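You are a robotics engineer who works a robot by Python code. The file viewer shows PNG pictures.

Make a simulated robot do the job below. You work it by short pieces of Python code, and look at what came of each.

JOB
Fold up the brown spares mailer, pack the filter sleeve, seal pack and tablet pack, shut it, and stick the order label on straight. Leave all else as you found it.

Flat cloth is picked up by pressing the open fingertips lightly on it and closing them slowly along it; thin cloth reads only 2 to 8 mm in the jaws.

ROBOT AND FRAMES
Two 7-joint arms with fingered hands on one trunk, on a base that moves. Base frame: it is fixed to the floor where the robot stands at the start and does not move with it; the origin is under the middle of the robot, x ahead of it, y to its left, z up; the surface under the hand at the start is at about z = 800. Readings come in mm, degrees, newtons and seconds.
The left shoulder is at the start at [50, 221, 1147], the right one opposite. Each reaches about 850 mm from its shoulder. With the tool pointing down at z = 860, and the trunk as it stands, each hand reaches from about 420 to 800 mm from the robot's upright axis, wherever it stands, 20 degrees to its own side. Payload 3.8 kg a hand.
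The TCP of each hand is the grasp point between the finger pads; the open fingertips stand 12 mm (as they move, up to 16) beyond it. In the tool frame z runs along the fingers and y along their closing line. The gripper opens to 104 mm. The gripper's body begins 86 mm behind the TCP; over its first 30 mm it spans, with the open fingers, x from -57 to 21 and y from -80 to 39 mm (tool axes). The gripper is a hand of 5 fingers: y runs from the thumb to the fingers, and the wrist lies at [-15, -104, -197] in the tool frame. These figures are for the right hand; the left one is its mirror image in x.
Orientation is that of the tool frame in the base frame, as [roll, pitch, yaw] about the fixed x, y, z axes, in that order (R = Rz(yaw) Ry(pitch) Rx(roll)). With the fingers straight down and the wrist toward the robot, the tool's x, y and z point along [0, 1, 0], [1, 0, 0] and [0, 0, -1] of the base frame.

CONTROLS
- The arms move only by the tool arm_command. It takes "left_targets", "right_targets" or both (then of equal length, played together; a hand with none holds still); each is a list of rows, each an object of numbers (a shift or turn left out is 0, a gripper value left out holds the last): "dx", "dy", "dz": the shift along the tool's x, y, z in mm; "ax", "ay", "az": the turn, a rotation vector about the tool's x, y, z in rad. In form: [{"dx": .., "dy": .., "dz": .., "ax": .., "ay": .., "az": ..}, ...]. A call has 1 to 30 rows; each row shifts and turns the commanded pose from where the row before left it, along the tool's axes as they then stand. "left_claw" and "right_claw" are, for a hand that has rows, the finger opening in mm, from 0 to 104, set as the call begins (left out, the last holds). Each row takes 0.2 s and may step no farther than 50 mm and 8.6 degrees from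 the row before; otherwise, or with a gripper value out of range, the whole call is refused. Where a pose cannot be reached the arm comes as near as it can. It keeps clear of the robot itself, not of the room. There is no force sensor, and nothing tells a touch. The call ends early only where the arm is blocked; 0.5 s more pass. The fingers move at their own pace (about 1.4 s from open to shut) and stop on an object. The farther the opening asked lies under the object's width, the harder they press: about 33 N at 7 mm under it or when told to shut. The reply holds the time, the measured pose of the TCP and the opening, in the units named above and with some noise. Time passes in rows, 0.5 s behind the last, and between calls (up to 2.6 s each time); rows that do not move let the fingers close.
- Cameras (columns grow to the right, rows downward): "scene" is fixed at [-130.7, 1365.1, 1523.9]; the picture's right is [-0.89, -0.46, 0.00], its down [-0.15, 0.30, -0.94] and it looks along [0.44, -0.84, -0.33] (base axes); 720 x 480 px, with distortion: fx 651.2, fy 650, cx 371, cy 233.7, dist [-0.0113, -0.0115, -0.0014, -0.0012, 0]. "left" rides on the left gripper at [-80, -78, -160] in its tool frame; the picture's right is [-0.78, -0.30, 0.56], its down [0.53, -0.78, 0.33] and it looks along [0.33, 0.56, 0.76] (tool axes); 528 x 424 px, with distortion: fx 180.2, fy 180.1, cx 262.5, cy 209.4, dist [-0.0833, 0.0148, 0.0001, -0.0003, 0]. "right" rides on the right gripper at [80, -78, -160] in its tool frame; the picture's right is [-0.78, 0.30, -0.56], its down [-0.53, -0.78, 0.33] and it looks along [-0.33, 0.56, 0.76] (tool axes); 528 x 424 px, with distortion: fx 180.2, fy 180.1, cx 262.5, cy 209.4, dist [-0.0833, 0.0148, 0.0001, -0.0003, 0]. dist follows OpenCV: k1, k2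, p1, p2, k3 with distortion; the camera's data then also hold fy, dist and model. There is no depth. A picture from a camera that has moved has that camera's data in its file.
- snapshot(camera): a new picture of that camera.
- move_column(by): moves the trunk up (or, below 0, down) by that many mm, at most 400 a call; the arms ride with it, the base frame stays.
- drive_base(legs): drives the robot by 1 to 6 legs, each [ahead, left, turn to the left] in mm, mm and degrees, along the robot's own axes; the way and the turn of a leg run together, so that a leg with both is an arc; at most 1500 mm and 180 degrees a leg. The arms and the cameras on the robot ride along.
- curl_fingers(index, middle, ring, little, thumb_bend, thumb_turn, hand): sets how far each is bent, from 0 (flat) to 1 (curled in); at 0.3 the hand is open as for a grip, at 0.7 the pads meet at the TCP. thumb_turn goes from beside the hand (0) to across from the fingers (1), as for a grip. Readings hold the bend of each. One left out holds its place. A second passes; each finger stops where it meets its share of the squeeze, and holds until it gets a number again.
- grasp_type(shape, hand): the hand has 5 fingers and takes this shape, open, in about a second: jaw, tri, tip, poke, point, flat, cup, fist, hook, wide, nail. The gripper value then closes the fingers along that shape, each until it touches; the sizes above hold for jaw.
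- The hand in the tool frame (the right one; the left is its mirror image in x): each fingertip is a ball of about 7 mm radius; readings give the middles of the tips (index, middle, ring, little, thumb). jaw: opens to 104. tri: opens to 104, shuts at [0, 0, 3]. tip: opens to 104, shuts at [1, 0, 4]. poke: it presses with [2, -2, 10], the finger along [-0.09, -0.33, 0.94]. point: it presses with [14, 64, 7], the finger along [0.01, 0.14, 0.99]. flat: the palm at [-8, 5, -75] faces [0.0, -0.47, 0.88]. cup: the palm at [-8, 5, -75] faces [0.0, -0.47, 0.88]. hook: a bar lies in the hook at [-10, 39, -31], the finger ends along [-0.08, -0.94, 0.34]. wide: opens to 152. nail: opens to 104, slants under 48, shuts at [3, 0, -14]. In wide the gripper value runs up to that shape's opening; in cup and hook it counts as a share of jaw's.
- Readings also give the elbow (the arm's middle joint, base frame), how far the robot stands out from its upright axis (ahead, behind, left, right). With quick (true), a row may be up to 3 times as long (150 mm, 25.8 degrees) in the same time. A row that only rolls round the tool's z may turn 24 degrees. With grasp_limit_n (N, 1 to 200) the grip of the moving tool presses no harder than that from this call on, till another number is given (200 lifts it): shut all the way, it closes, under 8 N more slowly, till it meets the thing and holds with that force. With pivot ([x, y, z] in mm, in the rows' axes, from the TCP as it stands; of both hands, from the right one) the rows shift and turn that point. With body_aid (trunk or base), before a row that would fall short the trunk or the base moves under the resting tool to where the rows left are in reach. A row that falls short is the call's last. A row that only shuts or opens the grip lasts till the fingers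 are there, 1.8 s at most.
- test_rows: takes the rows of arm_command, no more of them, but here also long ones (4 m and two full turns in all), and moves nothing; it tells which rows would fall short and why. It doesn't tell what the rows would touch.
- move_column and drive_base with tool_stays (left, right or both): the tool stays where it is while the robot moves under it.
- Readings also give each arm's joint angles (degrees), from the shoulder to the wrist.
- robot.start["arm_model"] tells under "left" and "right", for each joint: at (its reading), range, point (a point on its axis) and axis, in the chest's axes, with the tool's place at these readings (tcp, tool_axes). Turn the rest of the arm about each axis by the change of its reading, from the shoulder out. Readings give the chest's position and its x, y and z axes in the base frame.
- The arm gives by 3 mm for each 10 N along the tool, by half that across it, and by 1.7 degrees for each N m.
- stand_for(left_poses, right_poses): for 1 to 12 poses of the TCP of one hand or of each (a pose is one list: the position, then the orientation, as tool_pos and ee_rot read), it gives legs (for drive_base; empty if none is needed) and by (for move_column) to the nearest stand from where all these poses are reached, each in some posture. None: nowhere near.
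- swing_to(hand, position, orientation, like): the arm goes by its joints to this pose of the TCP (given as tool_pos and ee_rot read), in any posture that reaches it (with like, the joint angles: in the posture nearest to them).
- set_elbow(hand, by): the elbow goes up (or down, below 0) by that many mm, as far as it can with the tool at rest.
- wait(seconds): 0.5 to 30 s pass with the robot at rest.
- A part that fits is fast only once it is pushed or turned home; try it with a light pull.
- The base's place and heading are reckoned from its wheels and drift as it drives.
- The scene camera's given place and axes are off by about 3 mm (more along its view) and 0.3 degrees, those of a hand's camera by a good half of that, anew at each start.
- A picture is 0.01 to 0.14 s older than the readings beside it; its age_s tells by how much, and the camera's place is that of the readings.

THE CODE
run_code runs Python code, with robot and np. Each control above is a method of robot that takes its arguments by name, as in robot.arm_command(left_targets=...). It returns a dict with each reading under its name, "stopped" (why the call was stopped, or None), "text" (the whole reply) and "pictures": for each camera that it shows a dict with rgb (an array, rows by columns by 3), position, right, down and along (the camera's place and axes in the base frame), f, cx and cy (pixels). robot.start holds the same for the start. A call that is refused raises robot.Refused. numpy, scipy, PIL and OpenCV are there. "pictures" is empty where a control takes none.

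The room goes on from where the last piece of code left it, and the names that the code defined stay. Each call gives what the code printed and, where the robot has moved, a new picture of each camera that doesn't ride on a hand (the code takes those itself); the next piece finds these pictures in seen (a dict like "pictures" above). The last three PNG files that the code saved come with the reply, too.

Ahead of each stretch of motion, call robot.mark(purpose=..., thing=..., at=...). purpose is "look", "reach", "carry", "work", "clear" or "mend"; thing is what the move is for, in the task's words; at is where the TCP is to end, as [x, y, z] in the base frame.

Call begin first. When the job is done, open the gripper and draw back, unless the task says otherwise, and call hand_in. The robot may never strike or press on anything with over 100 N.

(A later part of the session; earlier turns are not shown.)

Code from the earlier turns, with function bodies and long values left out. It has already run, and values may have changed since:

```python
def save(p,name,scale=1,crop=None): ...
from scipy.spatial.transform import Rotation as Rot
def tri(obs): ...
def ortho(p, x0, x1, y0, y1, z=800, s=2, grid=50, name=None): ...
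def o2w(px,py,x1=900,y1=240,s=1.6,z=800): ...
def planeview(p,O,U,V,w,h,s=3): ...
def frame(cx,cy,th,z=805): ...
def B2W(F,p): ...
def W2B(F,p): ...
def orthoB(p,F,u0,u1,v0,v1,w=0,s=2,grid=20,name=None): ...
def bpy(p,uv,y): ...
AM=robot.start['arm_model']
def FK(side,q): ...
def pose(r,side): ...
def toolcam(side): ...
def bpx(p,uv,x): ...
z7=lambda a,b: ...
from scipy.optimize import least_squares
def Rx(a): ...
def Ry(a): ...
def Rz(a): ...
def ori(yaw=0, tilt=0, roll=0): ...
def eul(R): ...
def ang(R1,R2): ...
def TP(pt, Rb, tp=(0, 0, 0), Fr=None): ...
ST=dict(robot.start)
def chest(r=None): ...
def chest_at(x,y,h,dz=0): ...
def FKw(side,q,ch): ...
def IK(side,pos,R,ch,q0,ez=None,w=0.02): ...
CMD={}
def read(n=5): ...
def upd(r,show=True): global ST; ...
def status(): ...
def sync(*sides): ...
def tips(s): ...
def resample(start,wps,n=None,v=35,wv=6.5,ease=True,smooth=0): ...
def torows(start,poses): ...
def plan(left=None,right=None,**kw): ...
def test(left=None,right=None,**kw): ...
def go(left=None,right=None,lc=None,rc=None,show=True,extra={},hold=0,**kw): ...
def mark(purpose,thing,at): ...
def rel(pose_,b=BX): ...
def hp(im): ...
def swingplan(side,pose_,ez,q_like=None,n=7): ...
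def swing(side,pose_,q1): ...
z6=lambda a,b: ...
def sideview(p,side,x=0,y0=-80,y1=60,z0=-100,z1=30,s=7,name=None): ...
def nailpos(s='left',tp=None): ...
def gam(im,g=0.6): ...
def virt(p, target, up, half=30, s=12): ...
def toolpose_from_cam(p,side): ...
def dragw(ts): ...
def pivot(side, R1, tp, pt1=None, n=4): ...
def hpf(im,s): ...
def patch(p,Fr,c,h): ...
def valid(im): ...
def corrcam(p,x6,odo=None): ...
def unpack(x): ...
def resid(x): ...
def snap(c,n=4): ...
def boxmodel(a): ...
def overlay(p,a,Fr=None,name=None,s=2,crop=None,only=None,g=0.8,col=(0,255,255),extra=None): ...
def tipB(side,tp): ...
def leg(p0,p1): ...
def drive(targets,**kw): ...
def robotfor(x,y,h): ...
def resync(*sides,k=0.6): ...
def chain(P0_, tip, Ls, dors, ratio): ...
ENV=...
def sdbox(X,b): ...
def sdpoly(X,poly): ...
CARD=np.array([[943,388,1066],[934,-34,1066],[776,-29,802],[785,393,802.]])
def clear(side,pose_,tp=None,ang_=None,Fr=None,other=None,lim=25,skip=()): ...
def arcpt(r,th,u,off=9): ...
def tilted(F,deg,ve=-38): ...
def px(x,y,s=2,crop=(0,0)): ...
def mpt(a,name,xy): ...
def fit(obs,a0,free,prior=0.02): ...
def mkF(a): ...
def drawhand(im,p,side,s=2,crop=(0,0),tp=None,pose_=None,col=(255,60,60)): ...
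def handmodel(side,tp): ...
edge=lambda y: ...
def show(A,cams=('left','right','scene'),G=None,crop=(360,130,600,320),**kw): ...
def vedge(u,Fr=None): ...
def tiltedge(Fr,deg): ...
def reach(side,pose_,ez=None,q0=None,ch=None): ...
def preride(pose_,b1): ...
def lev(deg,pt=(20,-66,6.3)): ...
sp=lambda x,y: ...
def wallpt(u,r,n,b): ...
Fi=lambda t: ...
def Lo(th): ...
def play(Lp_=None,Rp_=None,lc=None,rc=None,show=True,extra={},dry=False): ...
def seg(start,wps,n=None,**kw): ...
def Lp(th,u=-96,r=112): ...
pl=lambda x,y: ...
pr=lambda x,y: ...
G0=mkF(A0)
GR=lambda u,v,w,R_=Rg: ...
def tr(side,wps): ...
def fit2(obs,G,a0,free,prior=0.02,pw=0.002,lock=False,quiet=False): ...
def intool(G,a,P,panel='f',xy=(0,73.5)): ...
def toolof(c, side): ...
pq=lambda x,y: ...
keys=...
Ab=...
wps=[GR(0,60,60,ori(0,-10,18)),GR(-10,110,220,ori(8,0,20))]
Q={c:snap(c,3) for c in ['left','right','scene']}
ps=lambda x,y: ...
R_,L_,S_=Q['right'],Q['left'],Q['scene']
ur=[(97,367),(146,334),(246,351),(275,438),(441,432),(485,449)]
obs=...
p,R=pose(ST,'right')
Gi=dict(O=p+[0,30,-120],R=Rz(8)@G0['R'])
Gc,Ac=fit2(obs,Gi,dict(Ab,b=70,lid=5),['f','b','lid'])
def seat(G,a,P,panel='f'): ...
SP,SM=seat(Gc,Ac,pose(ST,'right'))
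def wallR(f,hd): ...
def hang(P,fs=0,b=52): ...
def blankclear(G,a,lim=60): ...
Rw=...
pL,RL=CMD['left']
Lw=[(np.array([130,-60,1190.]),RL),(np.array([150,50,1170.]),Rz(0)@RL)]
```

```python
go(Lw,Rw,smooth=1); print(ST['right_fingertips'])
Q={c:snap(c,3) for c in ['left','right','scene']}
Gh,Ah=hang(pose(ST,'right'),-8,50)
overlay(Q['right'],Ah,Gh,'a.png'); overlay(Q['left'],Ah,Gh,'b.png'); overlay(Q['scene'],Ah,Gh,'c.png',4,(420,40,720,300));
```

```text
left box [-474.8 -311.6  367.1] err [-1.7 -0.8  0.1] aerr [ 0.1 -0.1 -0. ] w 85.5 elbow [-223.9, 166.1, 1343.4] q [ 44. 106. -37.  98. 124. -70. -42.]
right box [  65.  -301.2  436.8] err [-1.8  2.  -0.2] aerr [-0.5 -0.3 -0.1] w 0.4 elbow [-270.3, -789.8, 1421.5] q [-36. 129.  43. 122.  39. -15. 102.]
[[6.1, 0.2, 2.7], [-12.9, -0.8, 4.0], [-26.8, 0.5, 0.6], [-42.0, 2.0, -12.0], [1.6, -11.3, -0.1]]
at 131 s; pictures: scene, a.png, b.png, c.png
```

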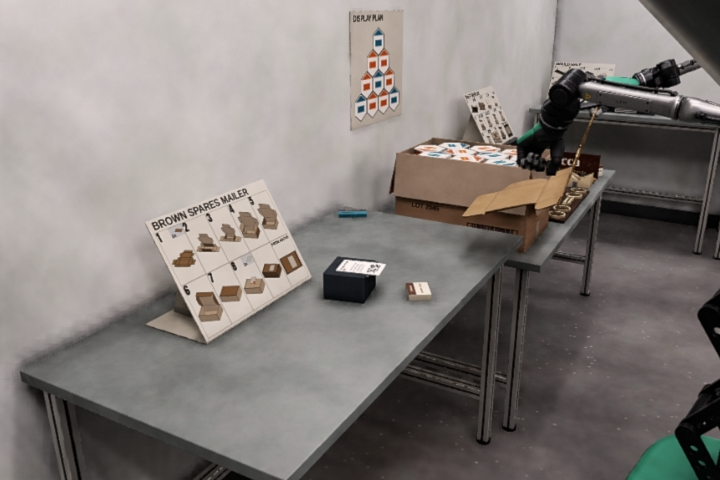

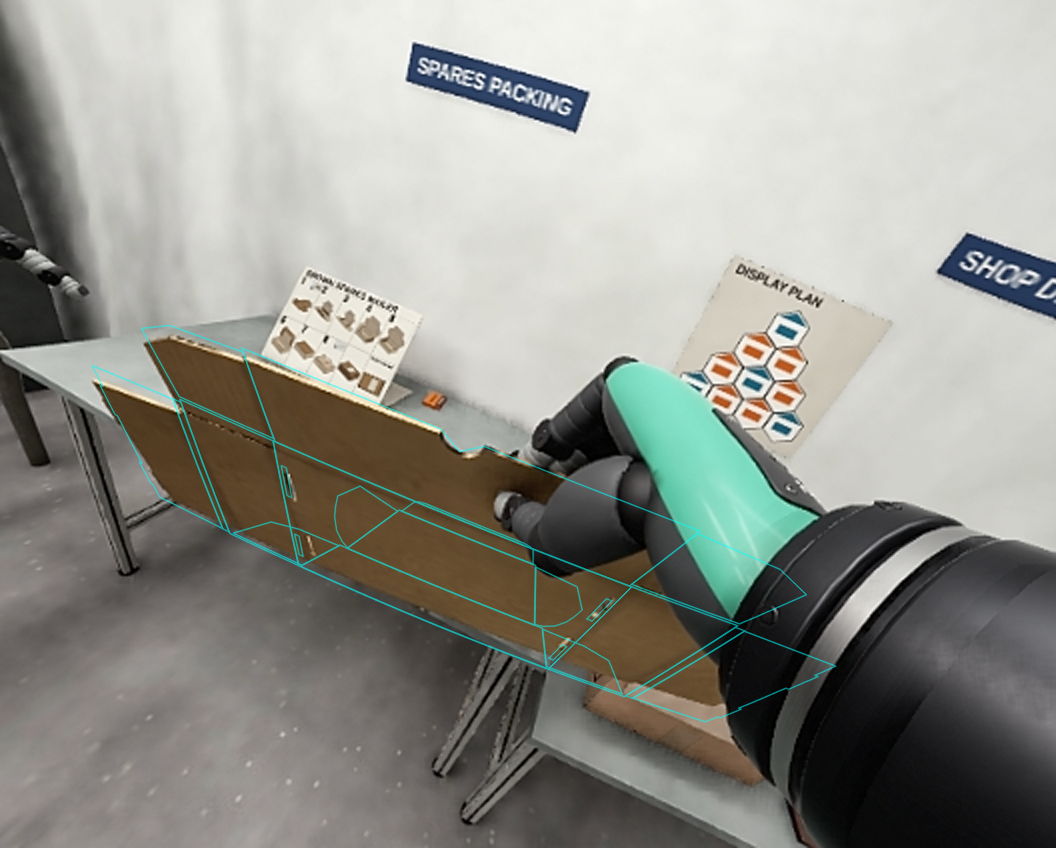

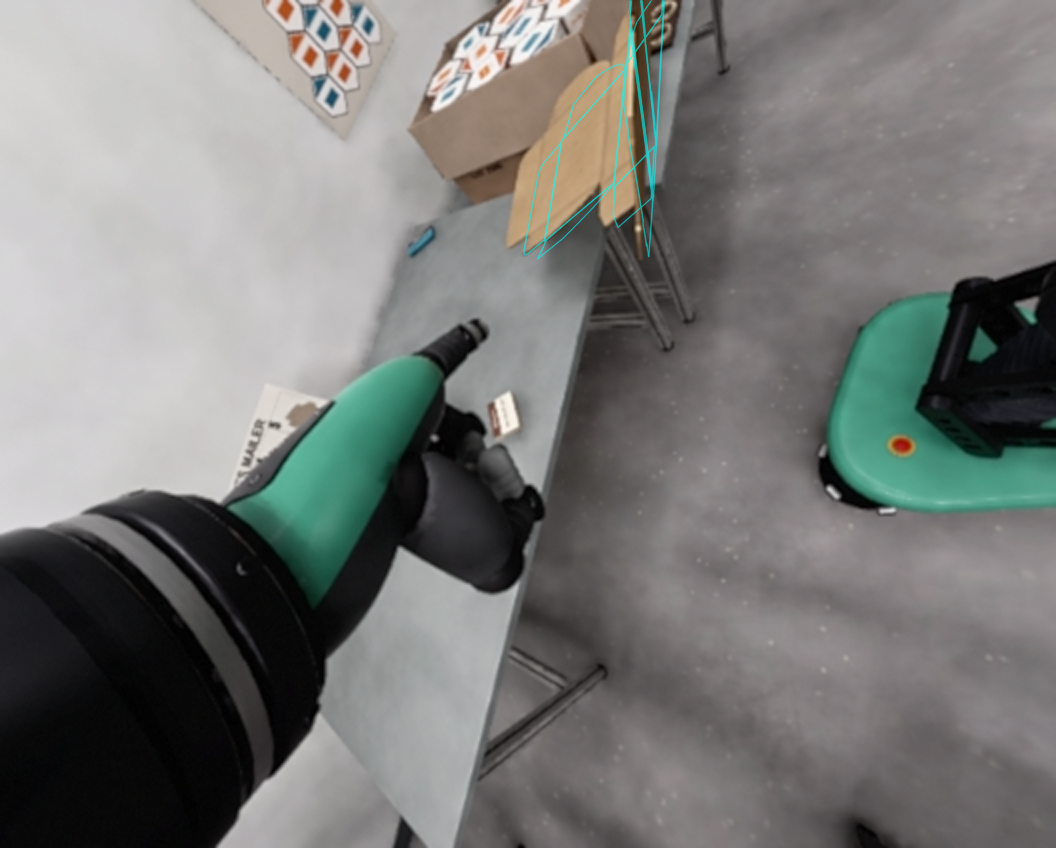

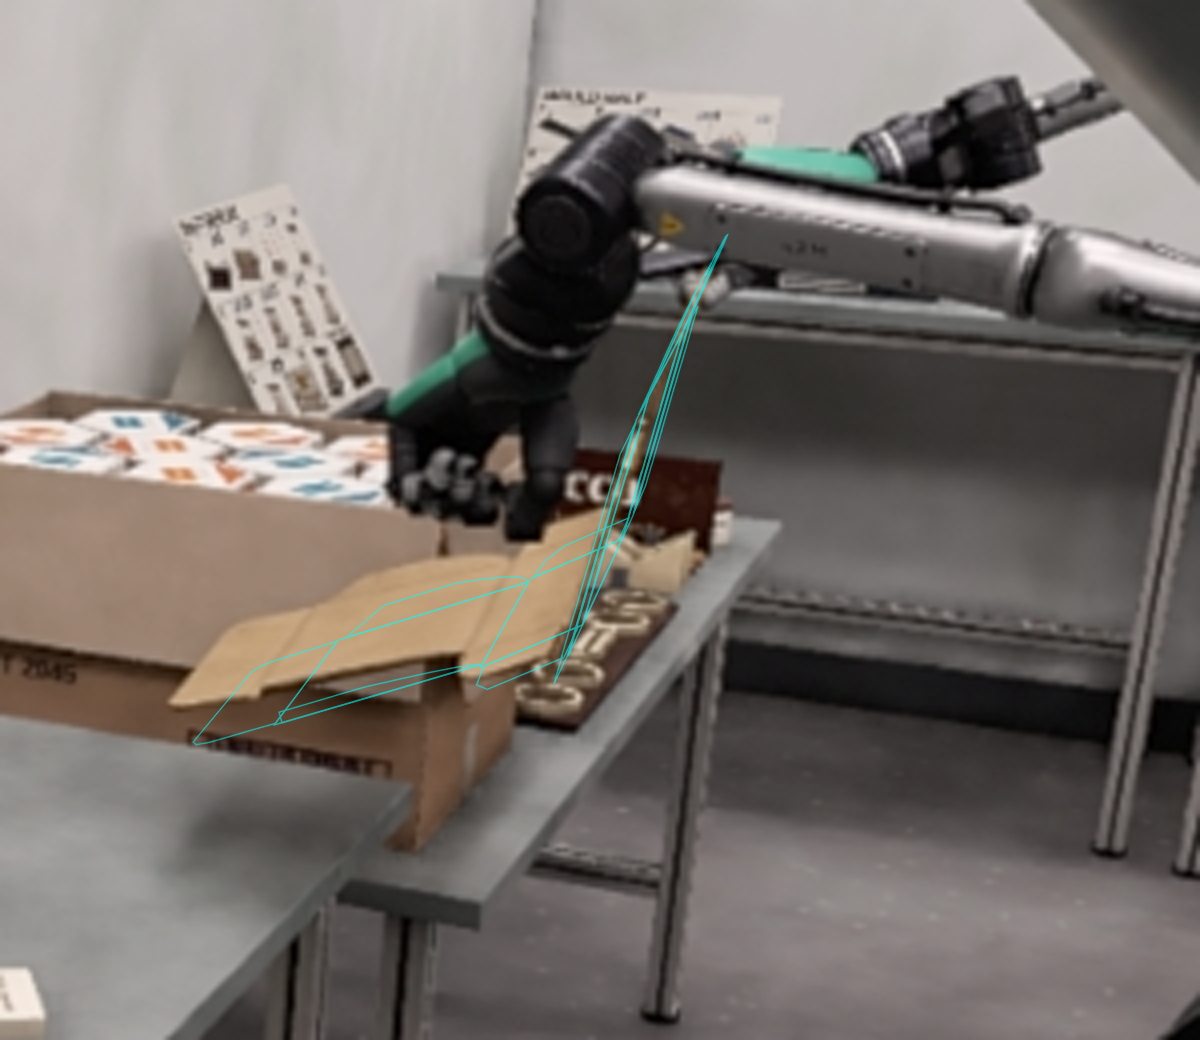

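```python
drive([[50,-345,-5]]); sync()
F=frame(578,-410,25,803)
def RH(f,du=0,dv=0,dw=0,Fr=None,sp=None):
    Fr=Fr or F; sp=SP if sp is None else sp; t=np.radians(f)
    pt=np.array([sp[0]+du,-78.5-sp[1]*np.cos(t)+sp[2]*np.sin(t)+dv,sp[1]*np.sin(t)+sp[2]*np.cos(t)+dw])
    W=np.array([[1,0,0],[0,-np.cos(t),np.sin(t)],[0,np.sin(t),np.cos(t)]]).T
    return B2W(Fr,pt),Fr['R']@W@SM.T
status()
Rw=[RH(70,0,75,260),RH(70,0,30,140),RH(72,0,0,50)+(25,),RH(75,0,0,12)+(15,)]
for P in Rw: print(P[0].round(0),reach('right',P,1200))
print(blankclear(*hang(Rw[0],-3,52)))
test(right=Rw,smooth=1)
Q={c:snap(c,2) for c in ['left','right']}
Gh,Ah=hang(pose(ST,'right'),-3,52)
overlay(Q['right'],Ah,Gh,'a.png'); overlay(Q['left'],Ah,Gh,'b.png');
```

```text
legs [[376.7, 45.0, 7.4]]
now [51.8, -343.5, -5.4]
left box [-503.6  118.4  367.7] err [0. 0. 0.] aerr [0. 0. 0.] w 85.5 elbow [89.0, 164.4, 1336.7] q [ 44. 106. -37.  98. 124. -70. -42.]
right box [ 12.4 -40.4 436.3] err [0. 0. 0.] aerr [0. 0. 0.] w 0.4 elbow [167.9, -792.7, 1421.2] q [-37. 128.  44. 122.  38. -15. 102.]
[ 581. -443. 1106.] q [-66 129  51 109 -55  -7 172] e 4/3 el [ 223. -796. 1338.]
[ 540. -462.  986.] q [-66 137  30 113 -57 -29 172] e 12/7 el [ 249. -774. 1340.]
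Traceback (most recent call last):
  File "code88", line 10, in <module>
    for P in Rw: print(P[0].round(0),reach('right',P,1200))
                                     ~~~~~^^^^^^^^^^^^^^^^
  File "code49", line 17, in reach
    q,e,a,el,wr=IK(side,*pose_,ch or chest(),np.array(ST[side+'_joint angles']) if q0 is None else q0,ez or ST[side+'_elbow'][2],w=0.005)
                ~~^^^^^^^^^^^^^^^^^^^^^^^^^^^^^^^^^^^^^^^^^^^^^^^^^^^^^^^^^^^^^^^^^^^^^^^^^^^^^^^^^^^^^^^^^^^^^^^^^^^^^^^^^^^^^^^^^^^^^^^
TypeError: IK() got multiple values for argument 'w'
at 135 s; pictures: scene
```

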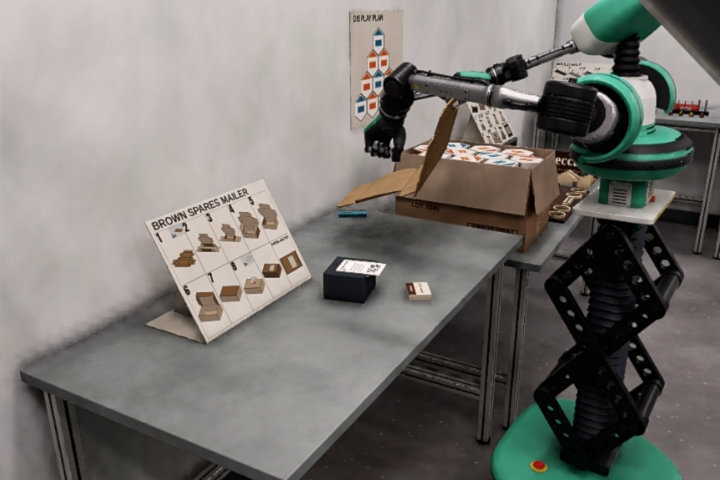

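```python
print(blankclear(*hang(Rw[0][:2],-3,52)))
test(right=Rw,smooth=1)
for dz in (125,0):
  ch=chest() if dz else chest_at(*ST['robot x, y, heading'],0)
  for ez in (1250,1150,1050,950):
    print(dz,ez,reach('right',RH(75),ez,np.array([40,60,-40,110,30,-40,40.]),ch),'|',reach('right',RH(90),ez,np.array([40,60,-40,110,30,-40,40.]),ch))
Q={c:snap(c,2) for c in ['left','right']}
Gh,Ah=hang(pose(ST,'right'),-3,52)
overlay(Q['right'],Ah,Gh,'a.png'); overlay(Q['left'],Ah,Gh,'b.png');
```

```text
{'table': (31, 't')}
15 rows: right hand would fall short: row 5, 6, 7, 8, 9, 11, 12, 14 (row 5: joint 1, 7 at its end (1 is at the shoulder); short by 35.0 mm and 2.0 degrees; another posture of the arm reaches the last pose; with body_aid the robot looks for a place from which the rows are in reach)
right fingertips at the last pose, as now bent (base frame): [[513.0, -467.0, 859.0], [523.0, -481.0, 852.0], [532.0, -493.0, 849.0], [539.0, -510.0, 855.0], [507.0, -476.0, 855.0]]
125 1250 q [  88   36 -147   89   94   37   18] e 0/0 el [ 278. -747. 1238.] | q [  72   46 -112   88  164   -5  -63] e 0/0 el [ 237. -777. 1193.]
125 1150 q [ 53  52 -95  89  42  13  41] e 0/0 el [ 189. -791. 1149.] | q [ 55  48 -88  88 104 -13 -15] e 0/0 el [ 205. -780. 1149.]
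125 1050 q [ 14  39 -38  89 -76  24 131] e 0/0 el [ 108. -743. 1051.] | q [ 21  35 -38  88  74 -39 -16] e 0/0 el [ 140. -728. 1050.]
125 950 q [   2    1    5   89 -115   59  126] e 0/0 el [  80. -577.  987.] | q [  9   1   1  88  48 -67 -35] e 0/0 el [ 117. -577.  993.]
0 1250 q [ 116   54 -147  116  100   22    7] e 0/0 el [ 242. -811. 1180.] | q [ 122   46 -147  112   99    6   24] e 0/0 el [ 266. -786. 1212.]
0 1150 q [  90   66 -116  116  -77   -6  172] e 0/0 el [ 198. -835. 1116.] | q [ 104   58 -123  112   82   -8   29] e 0/0 el [ 236. -818. 1149.]
0 1050 q [ 51  67 -71 116  81  -8   3] e 0/0 el [ 159. -833. 1050.] | q [ 59  61 -71 112  77 -29  17] e 0/0 el [ 193. -821. 1050.]
0 950 q [ 14  49 -26 116  77 -31 -10] e 0/0 el [ 109. -783.  950.] | q [ 27  45 -31 112  68 -50   7] e 0/0 el [ 157. -771.  950.]
at 135 s; pictures: scene, a.png, b.png
```

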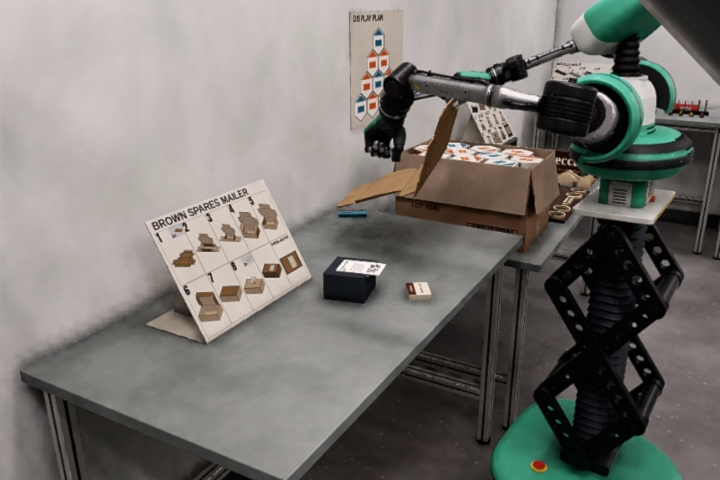

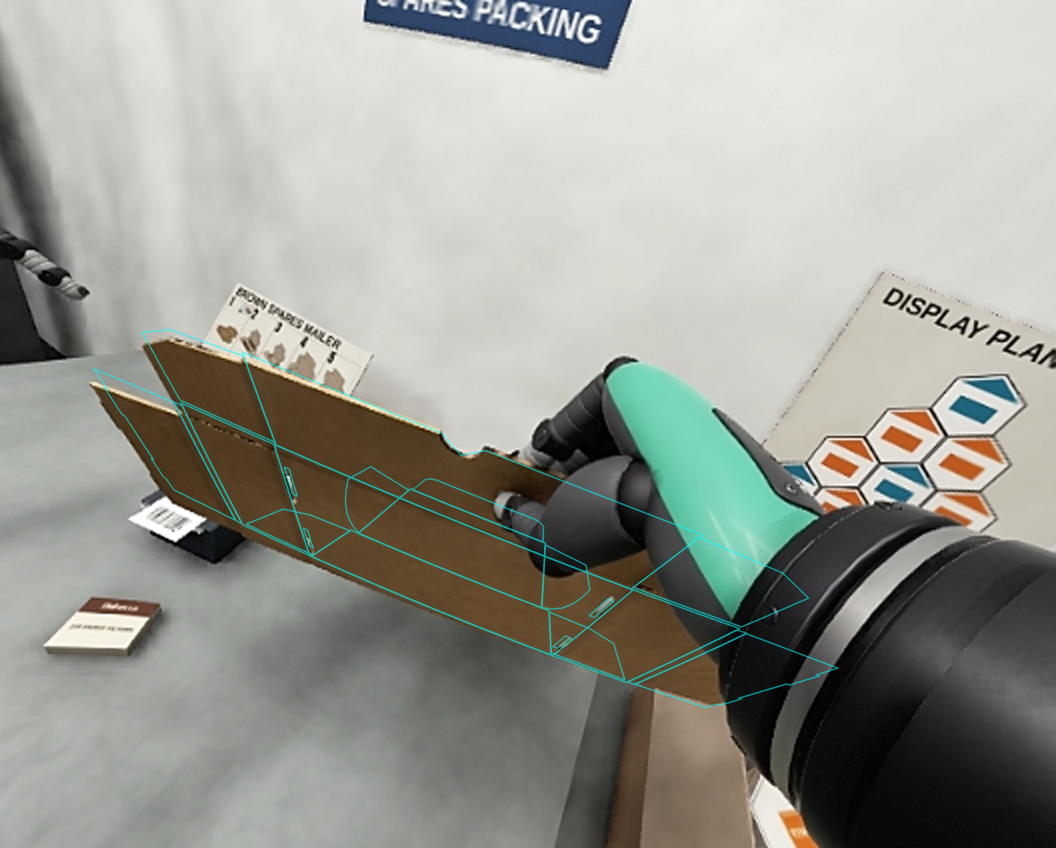

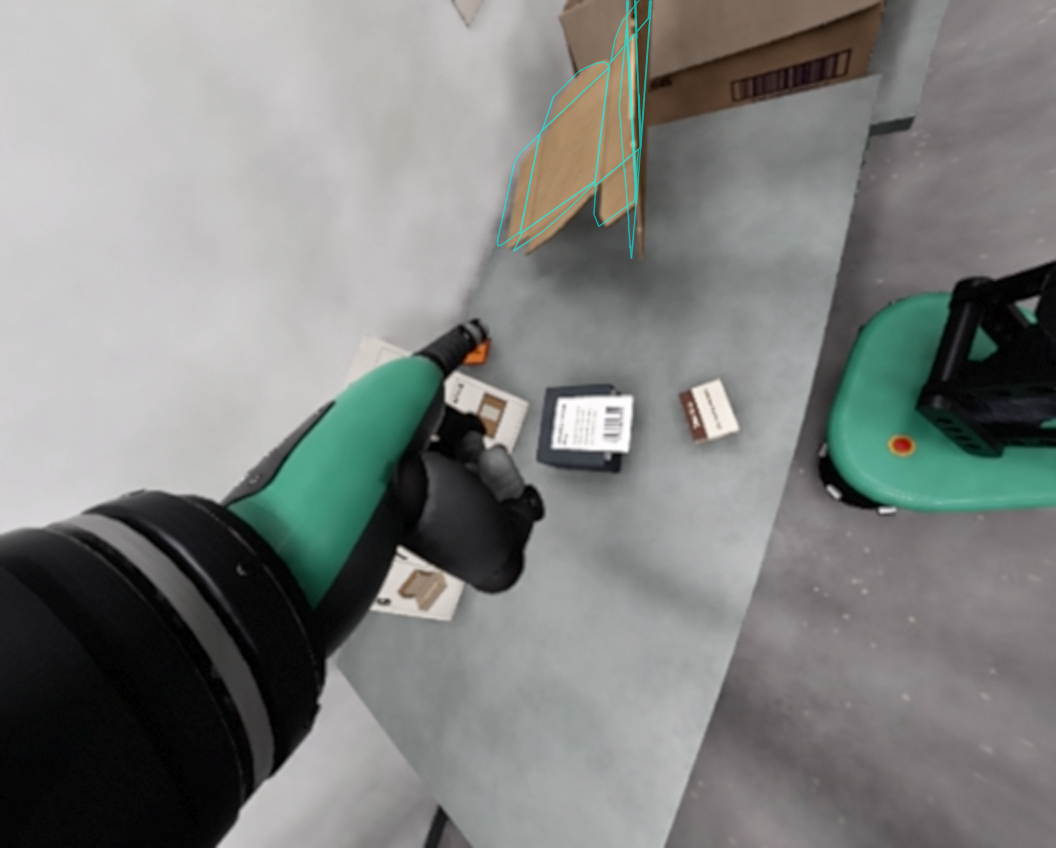

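```python
q0=np.array(ST['right_joint angles']); p0,R0=pose(ST,'right')
def jpath(side,q0,q1,n=9,pr=True):
    out=[]
    for t in np.linspace(0,1,n):
        pp,RR,pts=FKw(side,q0+(q1-q0)*t,chest()); out.append((pp,RR))
        if pr: print(round(t,2),pp.round(0),eul(RR).round(0),'el',pts[3].round(0),blankclear(*hang((pp,RR),-5,50)) if side=='right' else '')
    return out
for tgt in (RH(72,0,75,330),RH(72,0,40,370),RH(80,0,60,370)):
  for ez in (1250,1150):
    q1,e,a,el,wr=IK('right',*tgt,chest(),np.array([40,60,-40,110,50,-40,40.]),ez,w=0.005)
    o=jpath('right',q0,q1,pr=False); print(tgt[0].round(0),ez,q1.round(0),round(e,1),'maxdev',max(np.linalg.norm(x[0]-(p0+tgt[0])/2) for x in o).round(0),'maxang',max(ang(x[1],R0) for x in o).round(0))
jpath('right',q0,q1);
```

```text
[ 582. -443. 1177.] 1250 [ 81.  57. -77. 107.  90. -24.  16.] 0.0 maxdev 279.0 maxang 28.0
[ 582. -443. 1177.] 1150 [ 50.  45. -39. 107.  76. -44.  12.] 0.0 maxdev 297.0 maxang 31.0
[ 550. -458. 1217.] 1250 [ 77.  63. -67. 114.  90. -31.  19.] 0.0 maxdev 255.0 maxang 27.0
[ 550. -458. 1217.] 1150 [ 47.  47. -30. 114.  77. -51.  15.] 0.0 maxdev 271.0 maxang 30.0
[ 574. -447. 1217.] 1250 [ 80.  53. -65. 105.  91. -43.  20.] 0.0 maxdev 298.0 maxang 34.0
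[ 574. -447. 1217.] 1150 [ 54.  37. -30. 105.  74. -65.  16.] 0.0 maxdev 327.0 maxang 39.0
0.0 [ 547. -439. 1239.] [148. -20. 116.] el [ 169. -795. 1419.] {}
0.12 [ 581. -568. 1279.] [142. -17. 102.] el [ 116. -827. 1398.] {'carton': (38, 'dR')}
0.25 [ 583. -677. 1292.] [140. -18.  90.] el [  75. -849. 1358.] {'carton': (33, 't')}
0.38 [ 573. -748. 1275.] [143. -21.  81.] el [  55. -859. 1304.] {'carton': (-9, 't')}
0.5 [ 569. -769. 1240.] [147. -25.  78.] el [  57. -859. 1248.] {'carton': (-66, 't')}
0.62 [ 577. -738. 1205.] [153. -28.  81.] el [  83. -847. 1197.] {'carton': (-108, 'dR')}
0.75 [ 590. -664. 1188.] [156. -29.  91.] el [ 128. -824. 1160.] {'carton': (-63, 'bR'), 'table': (37, 't'), 'blue': (44, 't')}
0.88 [ 594. -561. 1194.] [156. -28. 107.] el [ 184. -790. 1144.] {'carton': (-25, 'iR'), 'table': (34, 't'), 'blue': (50, 't')}
1.0 [ 574. -447. 1217.] [156. -22. 126.] el [ 242. -748. 1150.] {}
at 135 s; pictures: none, as the robot has not moved
```

```python
def minclear(P):
    c=blankclear(*hang(P,-6,50),lim=300); return min(v[0] for v in c.values()) if c else 300
def linedev(o):
    a,b=o[0][0],o[-1][0]; d=b-a
    return max(np.linalg.norm(x[0]-a-d*np.clip((x[0]-a)@d/(d@d),0,1)) for x in o)
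res=[]
for x in (430,500):
 for y in (-520,-590):
  for z in (1300,1360):
   for f,hd in ((72,15),(60,15),(72,30)):
    tgt=(np.array([x,y,z],float),wallR(f,hd))
    for ez in (1220,1150):
      q1,e,a,el,wr=IK('right',*tgt,chest(),np.array([20,65,-20,125,70,-50,50.]),ez,w=0.005)
      if e>1 or q1[1]>85: continue
      o=jpath('right',q0,q1,n=7,pr=False)
      res.append((min(minclear(P) for P in o[1:]),round(linedev(o)),x,y,z,f,hd,ez,q1.round(0).tolist()))
for r_ in sorted(res,key=lambda r:-(min(r[0],110)-0.3*r[1]))[:12]: print(r_)
```

```text
(75, 52, 430, -520, 1300, 60, 15, 1220, [-8.0, 76.0, 32.0, 143.0, 82.0, -34.0, 34.0])
(73, 103, 430, -520, 1360, 60, 15, 1220, [29.0, 73.0, 9.0, 138.0, 86.0, -47.0, 36.0])
(60, 87, 500, -590, 1360, 60, 15, 1220, [38.0, 71.0, -3.0, 120.0, 97.0, -45.0, 14.0])
(63, 124, 500, -590, 1360, 60, 15, 1150, [39.0, 50.0, 6.0, 120.0, 84.0, -64.0, 14.0])
(63, 146, 430, -520, 1360, 60, 15, 1150, [36.0, 52.0, 8.0, 138.0, 78.0, -65.0, 33.0])
(63, 148, 500, -520, 1360, 60, 15, 1220, [53.0, 66.0, -19.0, 126.0, 80.0, -46.0, 31.0])
(33, 51, 500, -590, 1300, 60, 15, 1220, [14.0, 76.0, 9.0, 124.0, 101.0, -34.0, 7.0])
(38, 100, 430, -520, 1300, 60, 15, 1150, [11.0, 61.0, 17.0, 143.0, 77.0, -49.0, 29.0])
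(49, 181, 500, -520, 1360, 60, 15, 1150, [46.0, 45.0, -4.0, 126.0, 72.0, -65.0, 26.0])
(26, 111, 500, -520, 1300, 60, 15, 1220, [39.0, 73.0, -17.0, 130.0, 77.0, -34.0, 31.0])
(17, 84, 500, -590, 1300, 60, 15, 1150, [21.0, 59.0, 10.0, 124.0, 89.0, -49.0, 9.0])
(20, 114, 430, -520, 1300, 72, 15, 1220, [28.0, 74.0, 4.0, 138.0, 88.0, -53.0, 36.0])
at 135 s; pictures: none, as the robot has not moved
```

```python
tgt=(np.array([442,-520,1312.]),wallR(62,15))
q1,e,a,el,wr=IK('right',*tgt,chest(),np.array([0,72,25,135,80,-36,34.]),1215,w=0.005); print(q1.round(0),e)
o=jpath('right',q0,q1); print([minclear(P) for P in o],linedev(o))
if min(minclear(P) for P in o)>50 and q1[1]<82:
    swing('right',tgt,q1); sync(); print(ST['right_fingertips'])
    test(right=Rw,smooth=1)
    Q={c:snap(c,2) for c in ['right']}
    Gh,Ah=hang(pose(ST,'right'),-6,50)
    overlay(Q['right'],Ah,Gh,'a.png');
```

```text
[ 15.  74.  13. 140.  82. -40.  34.] 0.0006522522553530738
0.0 [ 547. -439. 1239.] [148. -20. 116.] el [ 169. -795. 1419.] {}
0.12 [ 549. -486. 1260.] [145. -18. 112.] el [ 137. -815. 1410.] {}
0.25 [ 543. -524. 1276.] [144. -17. 108.] el [ 108. -831. 1393.] {}
0.38 [ 532. -553. 1287.] [143. -17. 106.] el [  84. -844. 1370.] {'carton': (59, 'dR')}
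0.5 [ 518. -569. 1293.] [142. -17. 105.] el [  65. -853. 1342.] {'carton': (54, 'dR')}
0.62 [ 502. -573. 1297.] [141. -18. 106.] el [  55. -859. 1311.] {'carton': (59, 'dR')}
0.75 [ 484. -565. 1300.] [141. -19. 109.] el [  52. -861. 1278.] {}
0.88 [ 465. -547. 1305.] [139. -19. 115.] el [  57. -859. 1246.] {}
1.0 [ 442. -520. 1312.] [137. -17. 122.] el [  69. -853. 1215.] {}
[87, 78, 83, 56, 50, 55, 72, 106, 130] 85.16771923564868
at 135 s; pictures: none, as the robot has not moved
```

```python
tgt=(np.array([436,-512,1325.]),wallR(60,17))
q1,e,a,el,wr=IK('right',*tgt,chest(),np.array([0,72,25,135,80,-36,34.]),1215,w=0.005); print(q1.round(0),e)
o=jpath('right',q0,q1,pr=False); print([minclear(P) for P in o],linedev(o))
if min(minclear(P) for P in o)>50 and q1[1]<82:
    swing('right',tgt,q1); sync(); print(ST['right_fingertips'])
    test(right=Rw,smooth=1)
    Q={c:snap(c,2) for c in ['right']}
    Gh,Ah=hang(pose(ST,'right'),-6,50)
    overlay(Q['right'],Ah,Gh,'a.png');
```

```text
[ 18.  74.  12. 140.  85. -39.  32.] 0.0007015401791310215
[87, 80, 86, 62, 60, 68, 91, 125, 146] 90.00807796350685
left box [-502.8  116.9  366.9] err [ 0.8 -1.6 -0.8] aerr [ 0.1 -0.1 -0. ] w 85.5 elbow [89.4, 159.2, 1340.3] q [ 44. 106. -37.  98. 124. -70. -42.]
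right box [  32.7 -171.6  522.3] err [0.3 0.2 0.3] aerr [-0.1  0.  -0.1] w 0.4 elbow [-11.0, -805.6, 1440.3] q [ 25. 125.  -9. 140.  70.   8.  71.]
[[6.1, 0.2, 2.7], [-11.9, 0.2, 2.9], [-28.6, -0.8, 0.8], [-42.0, 2.0, -12.0], [1.6, -11.3, -0.1]]
19 rows: right hand would fall short: row 13, 14, 15, 16, 17, 18, 19 (row 13: joint 1, 2 at its end (1 is at the shoulder); short by 9.0 mm and 0.0 degrees; another posture of the arm reaches the last pose; with body_aid the robot looks for a place from which the rows are in reach)
right fingertips at the last pose, as now bent (base frame): [[513.0, -467.0, 859.0], [524.0, -481.0, 852.0], [533.0, -493.0, 848.0], [540.0, -510.0, 855.0], [507.0, -477.0, 854.0]]
at 138 s; pictures: scene, a.png
```

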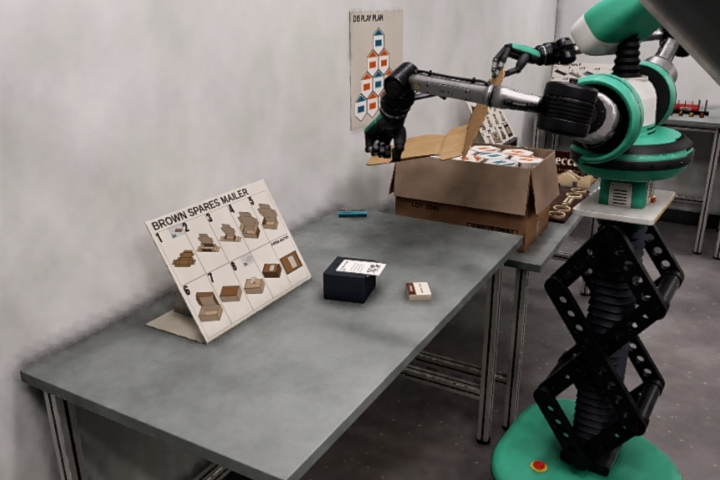

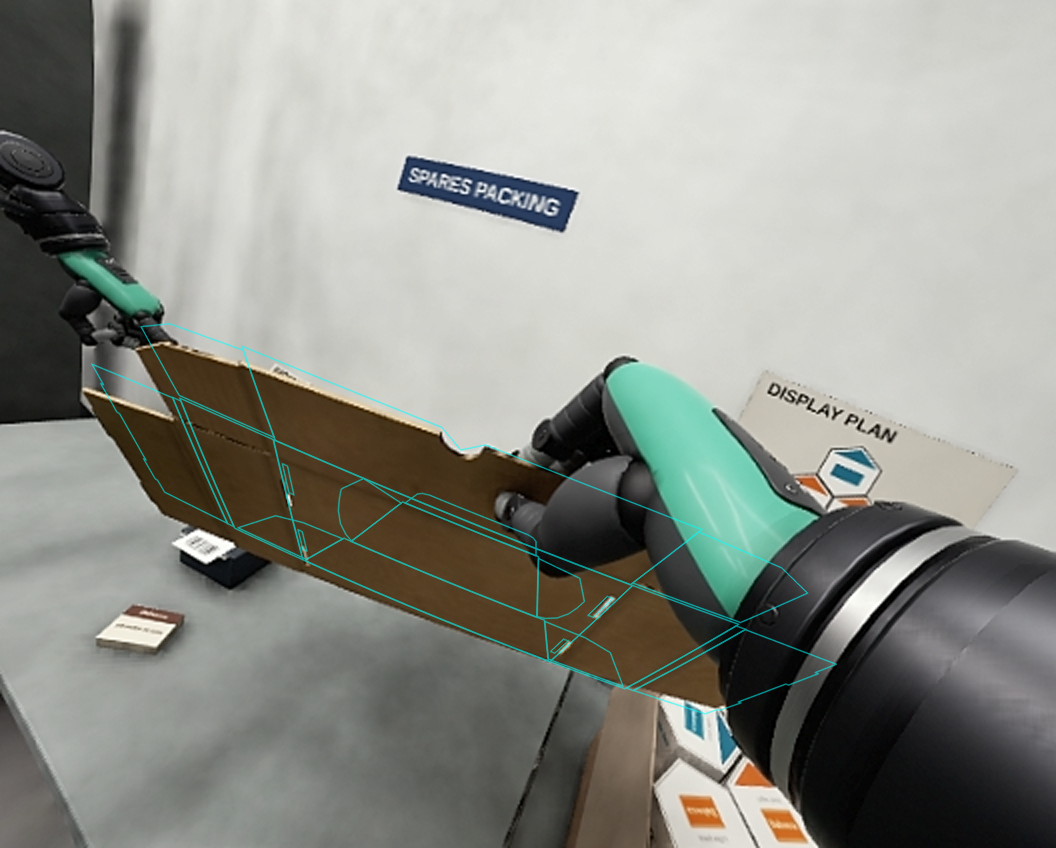

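```python
q=np.array(ST['right_joint angles']); P=pose(ST,'right')
def famil(P,q):
    lo,hi=np.array(AM['right']['range']).T
    for q2 in (120,110,100,95,90,85,80,70,60):
        def f(x):
            qq=np.r_[x[0],q2,x[1:]]; p,Rr,pts=FKw('right',qq,chest())
            return np.r_[p-P[0],200*Rot.from_matrix(Rr.T@P[1]).as_rotvec(),0.02*(qq-q)]
        s=least_squares(f,np.r_[q[0],q[2:]]); q=np.r_[s.x[0],q2,s.x[1:]]
        print(q.round(0),'err',np.linalg.norm(s.fun[:3]).round(1),'el',FKw('right',q,chest())[2][3].round(0))
famil(P,q)
print(np.array(AM['right']['point']).round(0),np.array(AM['right']['axis']).round(2),AM['right']['at'])
```

```text
[ 27. 120.  -9. 140.  42.   4.  96.] err 0.1 el [  -6. -819. 1420.]
[ 30. 110. -10. 140. 113.  -7.  21.] err 0.1 el [   5. -841. 1376.]
[ 39. 100. -16. 140.  97. -16.  32.] err 0.0 el [  20. -855. 1330.]
[ 55.  95. -30. 140.  93. -21.  33.] err 0.0 el [  30. -859. 1305.]
[ 55.  90. -28. 138.  90. -27.  35.] err 7.2 el [  50. -861. 1291.]
[ -3.  85.  30. 140.  89. -29.  34.] err 0.2 el [  48. -861. 1265.]
[ 13.  80.  16. 140.  87. -34.  33.] err 0.0 el [  59. -859. 1242.]
[ 21.  70.  10. 140.  83. -43.  32.] err 0.0 el [  84. -848. 1198.]
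[ 25.  60.   9. 140.  79. -53.  30.] err 0.0 el [ 109. -829. 1159.]
[[  40. -152.    0.]
 [  40. -221.    0.]
 [  42. -306.   22.]
 [  76. -502.   79.]
 [ 165. -438.   85.]
 [ 306. -265.   78.]
 [ 345. -265.   39.]] [[ 0.  -1.   0. ]
 [-1.   0.   0.1]
 [ 0.  -1.   0.2]
 [-0.2  0.2  0.9]
 [ 0.6  0.8 -0. ]
 [ 0.6 -0.5  0.6]
 [ 0.7 -0.  -0.7]] [-6.44, 104.34, 19.87, 137.76, 70.79, -61.89, 61.36]
at 138 s; pictures: none, as the robot has not moved
```

```python
r=robot.set_elbow(hand='right',by=-260); upd(r); print(r['text'][:200]); sync()
test(right=Rw,smooth=1)
```

```text
left box [-502.8  116.9  366.9] err [0. 0. 0.] aerr [0. 0. 0.] w 85.5 elbow [89.4, 159.2, 1340.3] q [ 44. 106. -37.  98. 124. -70. -42.]
right box [  33.  -171.4  522.4] err [0.3 0.2 0.1] aerr [-0.1 -0.  -0.1] w 0.4 elbow [-2.2, -827.2, 1403.1] q [ 28. 116.  -9. 140. -25.   3. 161.]
t: 139.9
left_tool_pos: [471.4, 95.1, 1169.9]
left_ee_rot: [-175.7, -0.4, 46.8]
left_width: 85.5
left_shape: fingers
left_bend: [0.0, 0.93, 0.95, 0.95, 1.0, 1.0]
left_fingertips: [[-12.2, 96.5, -22.9]
19 rows: right hand would fall short: row 13, 14, 15, 16, 17, 18, 19 (row 13: joint 1, 2 at its end (1 is at the shoulder); short by 9.0 mm and 0.0 degrees; another posture of the arm reaches the last pose; with body_aid the robot looks for a place from which the rows are in reach)
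right fingertips at the last pose, as now bent (base frame): [[514.0, -466.0, 859.0], [523.0, -477.0, 852.0], [533.0, -492.0, 848.0], [540.0, -509.0, 855.0], [507.0, -475.0, 853.0]]
at 140 s; pictures: scene
```

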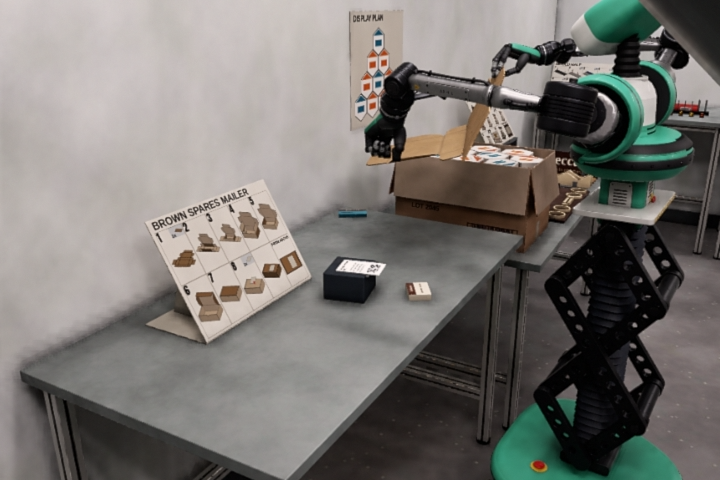

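```python
q0=np.array(ST['right_joint angles']); p0,R0=pose(ST,'right')
res=[]
for x in (480,540):
 for y in (-420,-480):
  for z in (1220,1290):
   for f,hd in ((72,25),(62,25),(72,10)):
    tgt=(np.array([x,y,z],float),wallR(f,hd))
    for ez in (1200,1120):
      q1,e,a,el,wr=IK('right',*tgt,chest(),np.array([40,55,-30,120,70,-50,30.]),ez,w=0.005)
      if e>1 or q1[1]>85: continue
      o=jpath('right',q0,q1,n=7,pr=False)
      res.append((min(minclear(P) for P in o[1:]),round(linedev(o)),round(max(ang(P[1],R0) for P in o)),x,y,z,f,hd,ez,q1.round(0).tolist()))
for r_ in sorted(res,key=lambda r:-(min(r[0],110)-0.3*r[1]))[:12]: print(r_)
Q={c:snap(c,3) for c in ['right']}
save(gam(Q['right']['rgb'],0.6),'b.png',4,(20,110,370,350));
```

```text
(132, 86, 23, 480, -420, 1290, 62, 25, 1200, [55.0, 59.0, -35.0, 132.0, 70.0, -40.0, 36.0])
(119, 93, 21, 480, -480, 1290, 62, 25, 1200, [42.0, 66.0, -21.0, 129.0, 88.0, -38.0, 20.0])
(119, 106, 29, 480, -420, 1290, 62, 25, 1120, [41.0, 40.0, -18.0, 132.0, 65.0, -58.0, 27.0])
(113, 115, 34, 480, -420, 1290, 72, 10, 1200, [62.0, 50.0, -36.0, 134.0, 54.0, -67.0, 58.0])
(114, 118, 28, 480, -480, 1290, 62, 25, 1120, [34.0, 46.0, -6.0, 129.0, 78.0, -57.0, 16.0])
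(92, 61, 16, 480, -420, 1220, 62, 25, 1200, [50.0, 65.0, -44.0, 134.0, 61.0, -28.0, 39.0])
(111, 122, 29, 480, -420, 1290, 72, 25, 1200, [60.0, 52.0, -34.0, 127.0, 75.0, -56.0, 36.0])
(121, 128, 26, 540, -420, 1290, 62, 25, 1200, [62.0, 52.0, -42.0, 119.0, 73.0, -39.0, 28.0])
(115, 134, 25, 540, -480, 1290, 62, 25, 1200, [55.0, 59.0, -34.0, 117.0, 88.0, -39.0, 13.0])
(102, 115, 30, 480, -480, 1290, 72, 10, 1200, [52.0, 60.0, -24.0, 134.0, 65.0, -60.0, 49.0])
(106, 132, 28, 480, -480, 1290, 72, 25, 1200, [52.0, 60.0, -24.0, 125.0, 88.0, -54.0, 24.0])
(109, 152, 33, 540, -420, 1290, 62, 25, 1120, [47.0, 33.0, -21.0, 119.0, 65.0, -58.0, 18.0])
at 140 s; pictures: b.png
```

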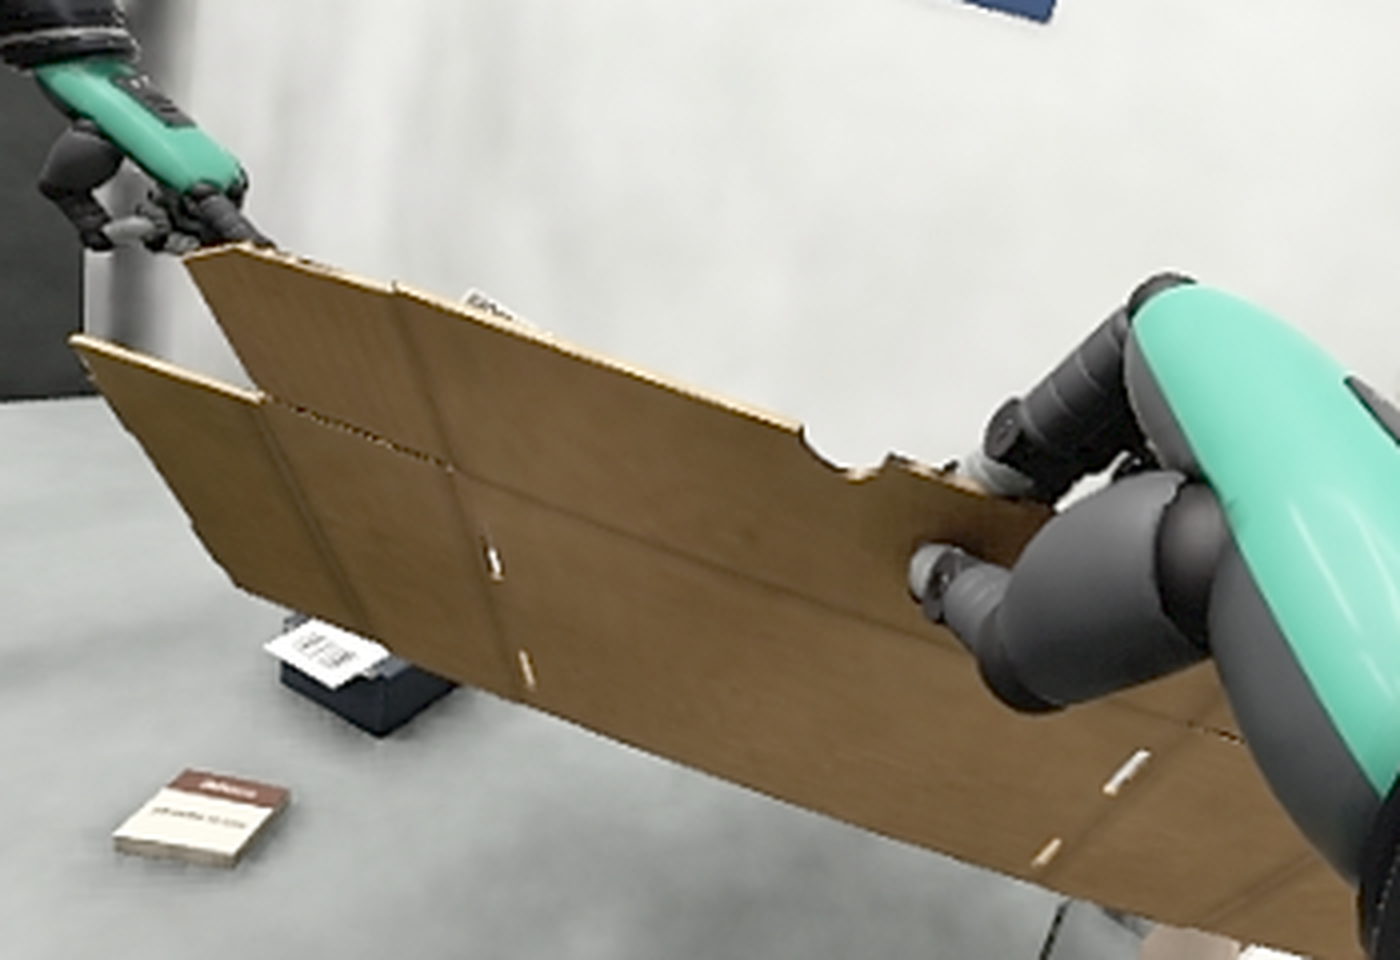

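```python
tgt=(np.array([505,-425,1255.]),wallR(64,25))
q1,e,a,el,wr=IK('right',*tgt,chest(),np.array([45,50,-30,125,70,-50,30.]),1150,w=0.005); print(q1.round(0),e)
o=jpath('right',q0,q1,pr=False); print([minclear(P) for P in o],linedev(o))
if min(minclear(P) for P in o)>70 and q1[1]<82:
    swing('right',tgt,q1); sync(); print(ST['right_fingertips'])
    test(right=Rw,smooth=1)
```

```text
[ 45.  50. -28. 127.  68. -46.  26.] 2.8762343824688464e-05
[148, 178, 192, 185, 160, 128, 99, 96, 143] 103.94415032137124
Traceback (most recent call last):
  File "code97", line 5, in <module>
    swing('right',tgt,q1); sync(); print(ST['right_fingertips'])
    ~~~~~^^^^^^^^^^^^^^^^
  File "code18", line 9, in swing
    r=robot.swing_to(hand=side,position=pose_[0].tolist(),orientation=eul(pose_[1]).tolist(),like=list(map(float,q1)))
Refused: it found no way there; nothing moved
at 140 s; pictures: scene
```

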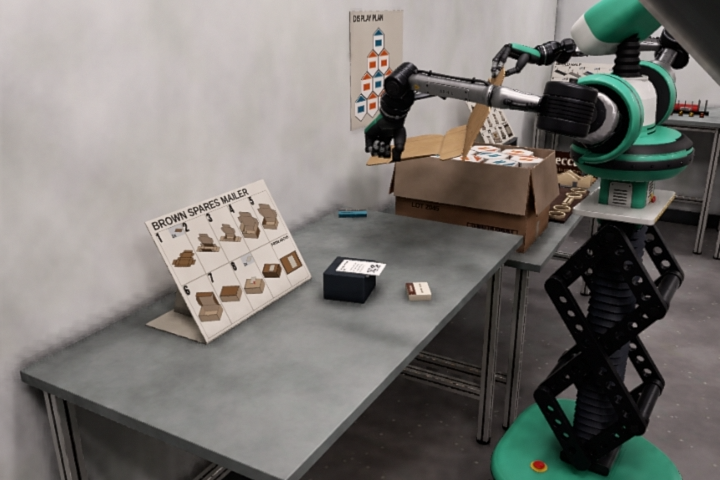

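```python
jpath('right',q0,q1);
# what the present branch would do with a lower trunk: same as raising the targets
for dz in (125,200):
    W_=[(P[0]+[0,0,dz],P[1]) for P in Rw]+[(RH(90)[0]+[0,0,dz],RH(90)[1])]
    print(dz); test(right=W_,smooth=1)
```

```text
0.0 [ 437. -513. 1326.] [135. -17. 125.] el [  -2. -829. 1401.] {}
0.12 [ 457. -523. 1358.] [125. -18. 125.] el [  11. -845. 1364.] {}
0.25 [ 479. -540. 1376.] [118. -19. 123.] el [  28. -856. 1327.] {}
0.38 [ 501. -556. 1377.] [115. -21. 120.] el [  49. -861. 1291.] {}
0.5 [ 521. -561. 1362.] [116. -23. 116.] el [  73. -859. 1256.] {}
0.62 [ 535. -551. 1335.] [121. -24. 114.] el [ 100. -851. 1224.] {}
0.75 [ 540. -523. 1304.] [128. -23. 115.] el [ 128. -837. 1195.] {}
0.88 [ 530. -479. 1276.] [135. -21. 121.] el [ 156. -818. 1170.] {}
1.0 [ 505. -425. 1255.] [139. -18. 132.] el [ 185. -793. 1150.] {}
125
17 rows: every row is in reach
right fingertips at the last pose, as now bent (base frame): [[524.0, -462.0, 971.0], [532.0, -474.0, 964.0], [541.0, -489.0, 960.0], [549.0, -505.0, 966.0], [517.0, -471.0, 969.0]]
200
16 rows: every row is in reach
right fingertips at the last pose, as now bent (base frame): [[524.0, -462.0, 1046.0], [531.0, -474.0, 1039.0], [540.0, -489.0, 1034.0], [549.0, -505.0, 1041.0], [516.0, -471.0, 1044.0]]
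at 140 s; pictures: scene
```

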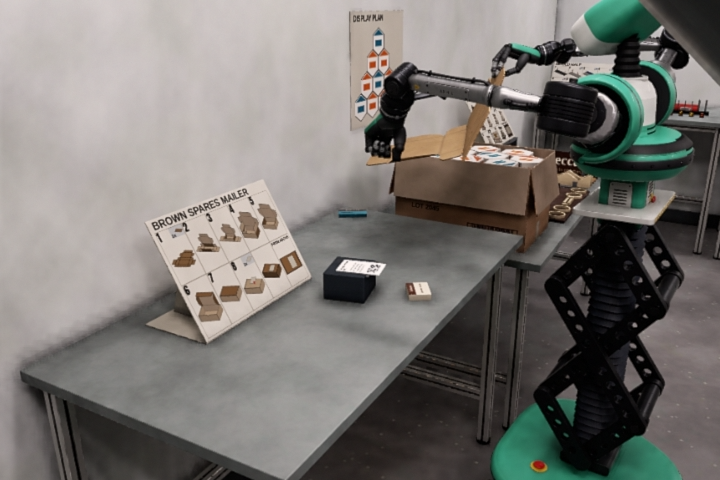

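```python
def blankclear(G,a,lim=60,skip=()):
    out={}
    for k,poly in boxmodel(a)[0].items():
        X=B2W(G,np.vstack([np.linspace(poly[i],poly[(i+1)%len(poly)],6) for i in range(len(poly))]))
        D={e:sdbox(X,b).min() for e,b in ENV.items()}; D['card']=sdpoly(X,CARD).min()
        for e,d in D.items():
            if e not in skip and d<lim and d<out.get(e,(1e9,))[0]: out[e]=(round(d),k)
    return out
def settle(P,b=52):
    for fs in np.arange(-10,120,2.):
        G,a=hang(P,fs,b); m=boxmodel(a)[0]
        if min(B2W(G,m[k])[:,2].min() for k in ('t','lid','b'))>801: break
    return G,a
print(CARD)
B1=[30,400,0]
F=frame(545,440,35,803)
def RHh(f,hd,dv,dw,du=0):
    p=RH(f,du,dv,dw)[0]; return p,wallR(f,hd)
W1=[RHh(66,42,20,440)]
W2=[RHh(68,48,45,260,-10),RHh(70,48,0,140,-10),RHh(72,42,-10,55)+(25,),RH(75,0,0,12)+(15,)]
for P in seg(W1[0],W2,smooth=1):
    G,a=settle(P); print(P[0].round(0),a['f'],blankclear(G,a,100,('table',)))
# the ride
p,R=pose(ST,'right'); b0=ST['robot x, y, heading']
for t in np.linspace(0,1,6):
    bb=np.array(b0)+t*(np.array(B1)-b0); M=Rz(bb[2]-b0[2]); P=(np.array([bb[0],bb[1],0])+M@(p-[b0[0],b0[1],0]),M@R)
    print('ride',P[0].round(0),blankclear(*hang(P,-6,50),120))
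T=[preride(W1[0],B1)]+[preride((P[0]+[0,0,135],P[1]),B1) for P in W2+[RH(55),RH(95)]]
test(right=T)
```

```text
[[ 943.  388. 1066.]
 [ 934.  -34. 1066.]
 [ 776.  -29.  802.]
 [ 785.  393.  802.]]
[ 508.  377. 1265.] -10.0 {}
[ 510.  381. 1236.] -10.0 {}
[ 513.  385. 1204.] -10.0 {'card': (95, 'dR')}
[ 516.  389. 1171.] -10.0 {'card': (87, 'dR')}
[ 519.  393. 1138.] -10.0 {'card': (80, 'dR')}
[ 519.  395. 1105.] -10.0 {'card': (72, 'dR')}
[ 512.  391. 1074.] -4.0 {'card': (70, 'dR')}
[ 503.  384. 1042.] 2.0 {'card': (68, 'dR')}
[ 494.  378. 1011.] 8.0 {'card': (64, 'iR')}
[488. 372. 983.] 14.0 {'card': (55, 'iR')}
[486. 368. 958.] 26.0 {'card': (43, 'iR')}
[485. 365. 934.] 38.0 {'card': (33, 'iR')}
[486. 362. 912.] 48.0 {'card': (27, 'iR')}
[487. 362. 894.] 56.0 {'card': (24, 'iR')}
[490. 363. 880.] 62.0 {'card': (22, 'iR')}
[493. 365. 868.] 68.0 {'card': (22, 'iR')}
[495. 367. 859.] 70.0 {'card': (21, 'iR')}
ride [ 437. -512. 1325.] {}
ride [ 435. -356. 1325.] {}
ride [ 434. -200. 1325.] {}
ride [ 433.  -44. 1325.] {}
ride [ 431.  112. 1325.] {}
ride [ 429.  268. 1325.] {}
24 rows: right hand would fall short: row 16, 17, 23 (row 16: joint 1, 2 at its end (1 is at the shoulder); short by 6.0 mm and 5.0 degrees; another posture of the arm reaches the last pose; with body_aid the robot looks for a place from which the rows are in reach)
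right fingertips at the last pose, as now bent (base frame): [[522.0, -406.0, 980.0], [530.0, -418.0, 973.0], [539.0, -433.0, 968.0], [550.0, -447.0, 975.0], [515.0, -416.0, 979.0]]
at 140 s; pictures: scene
```

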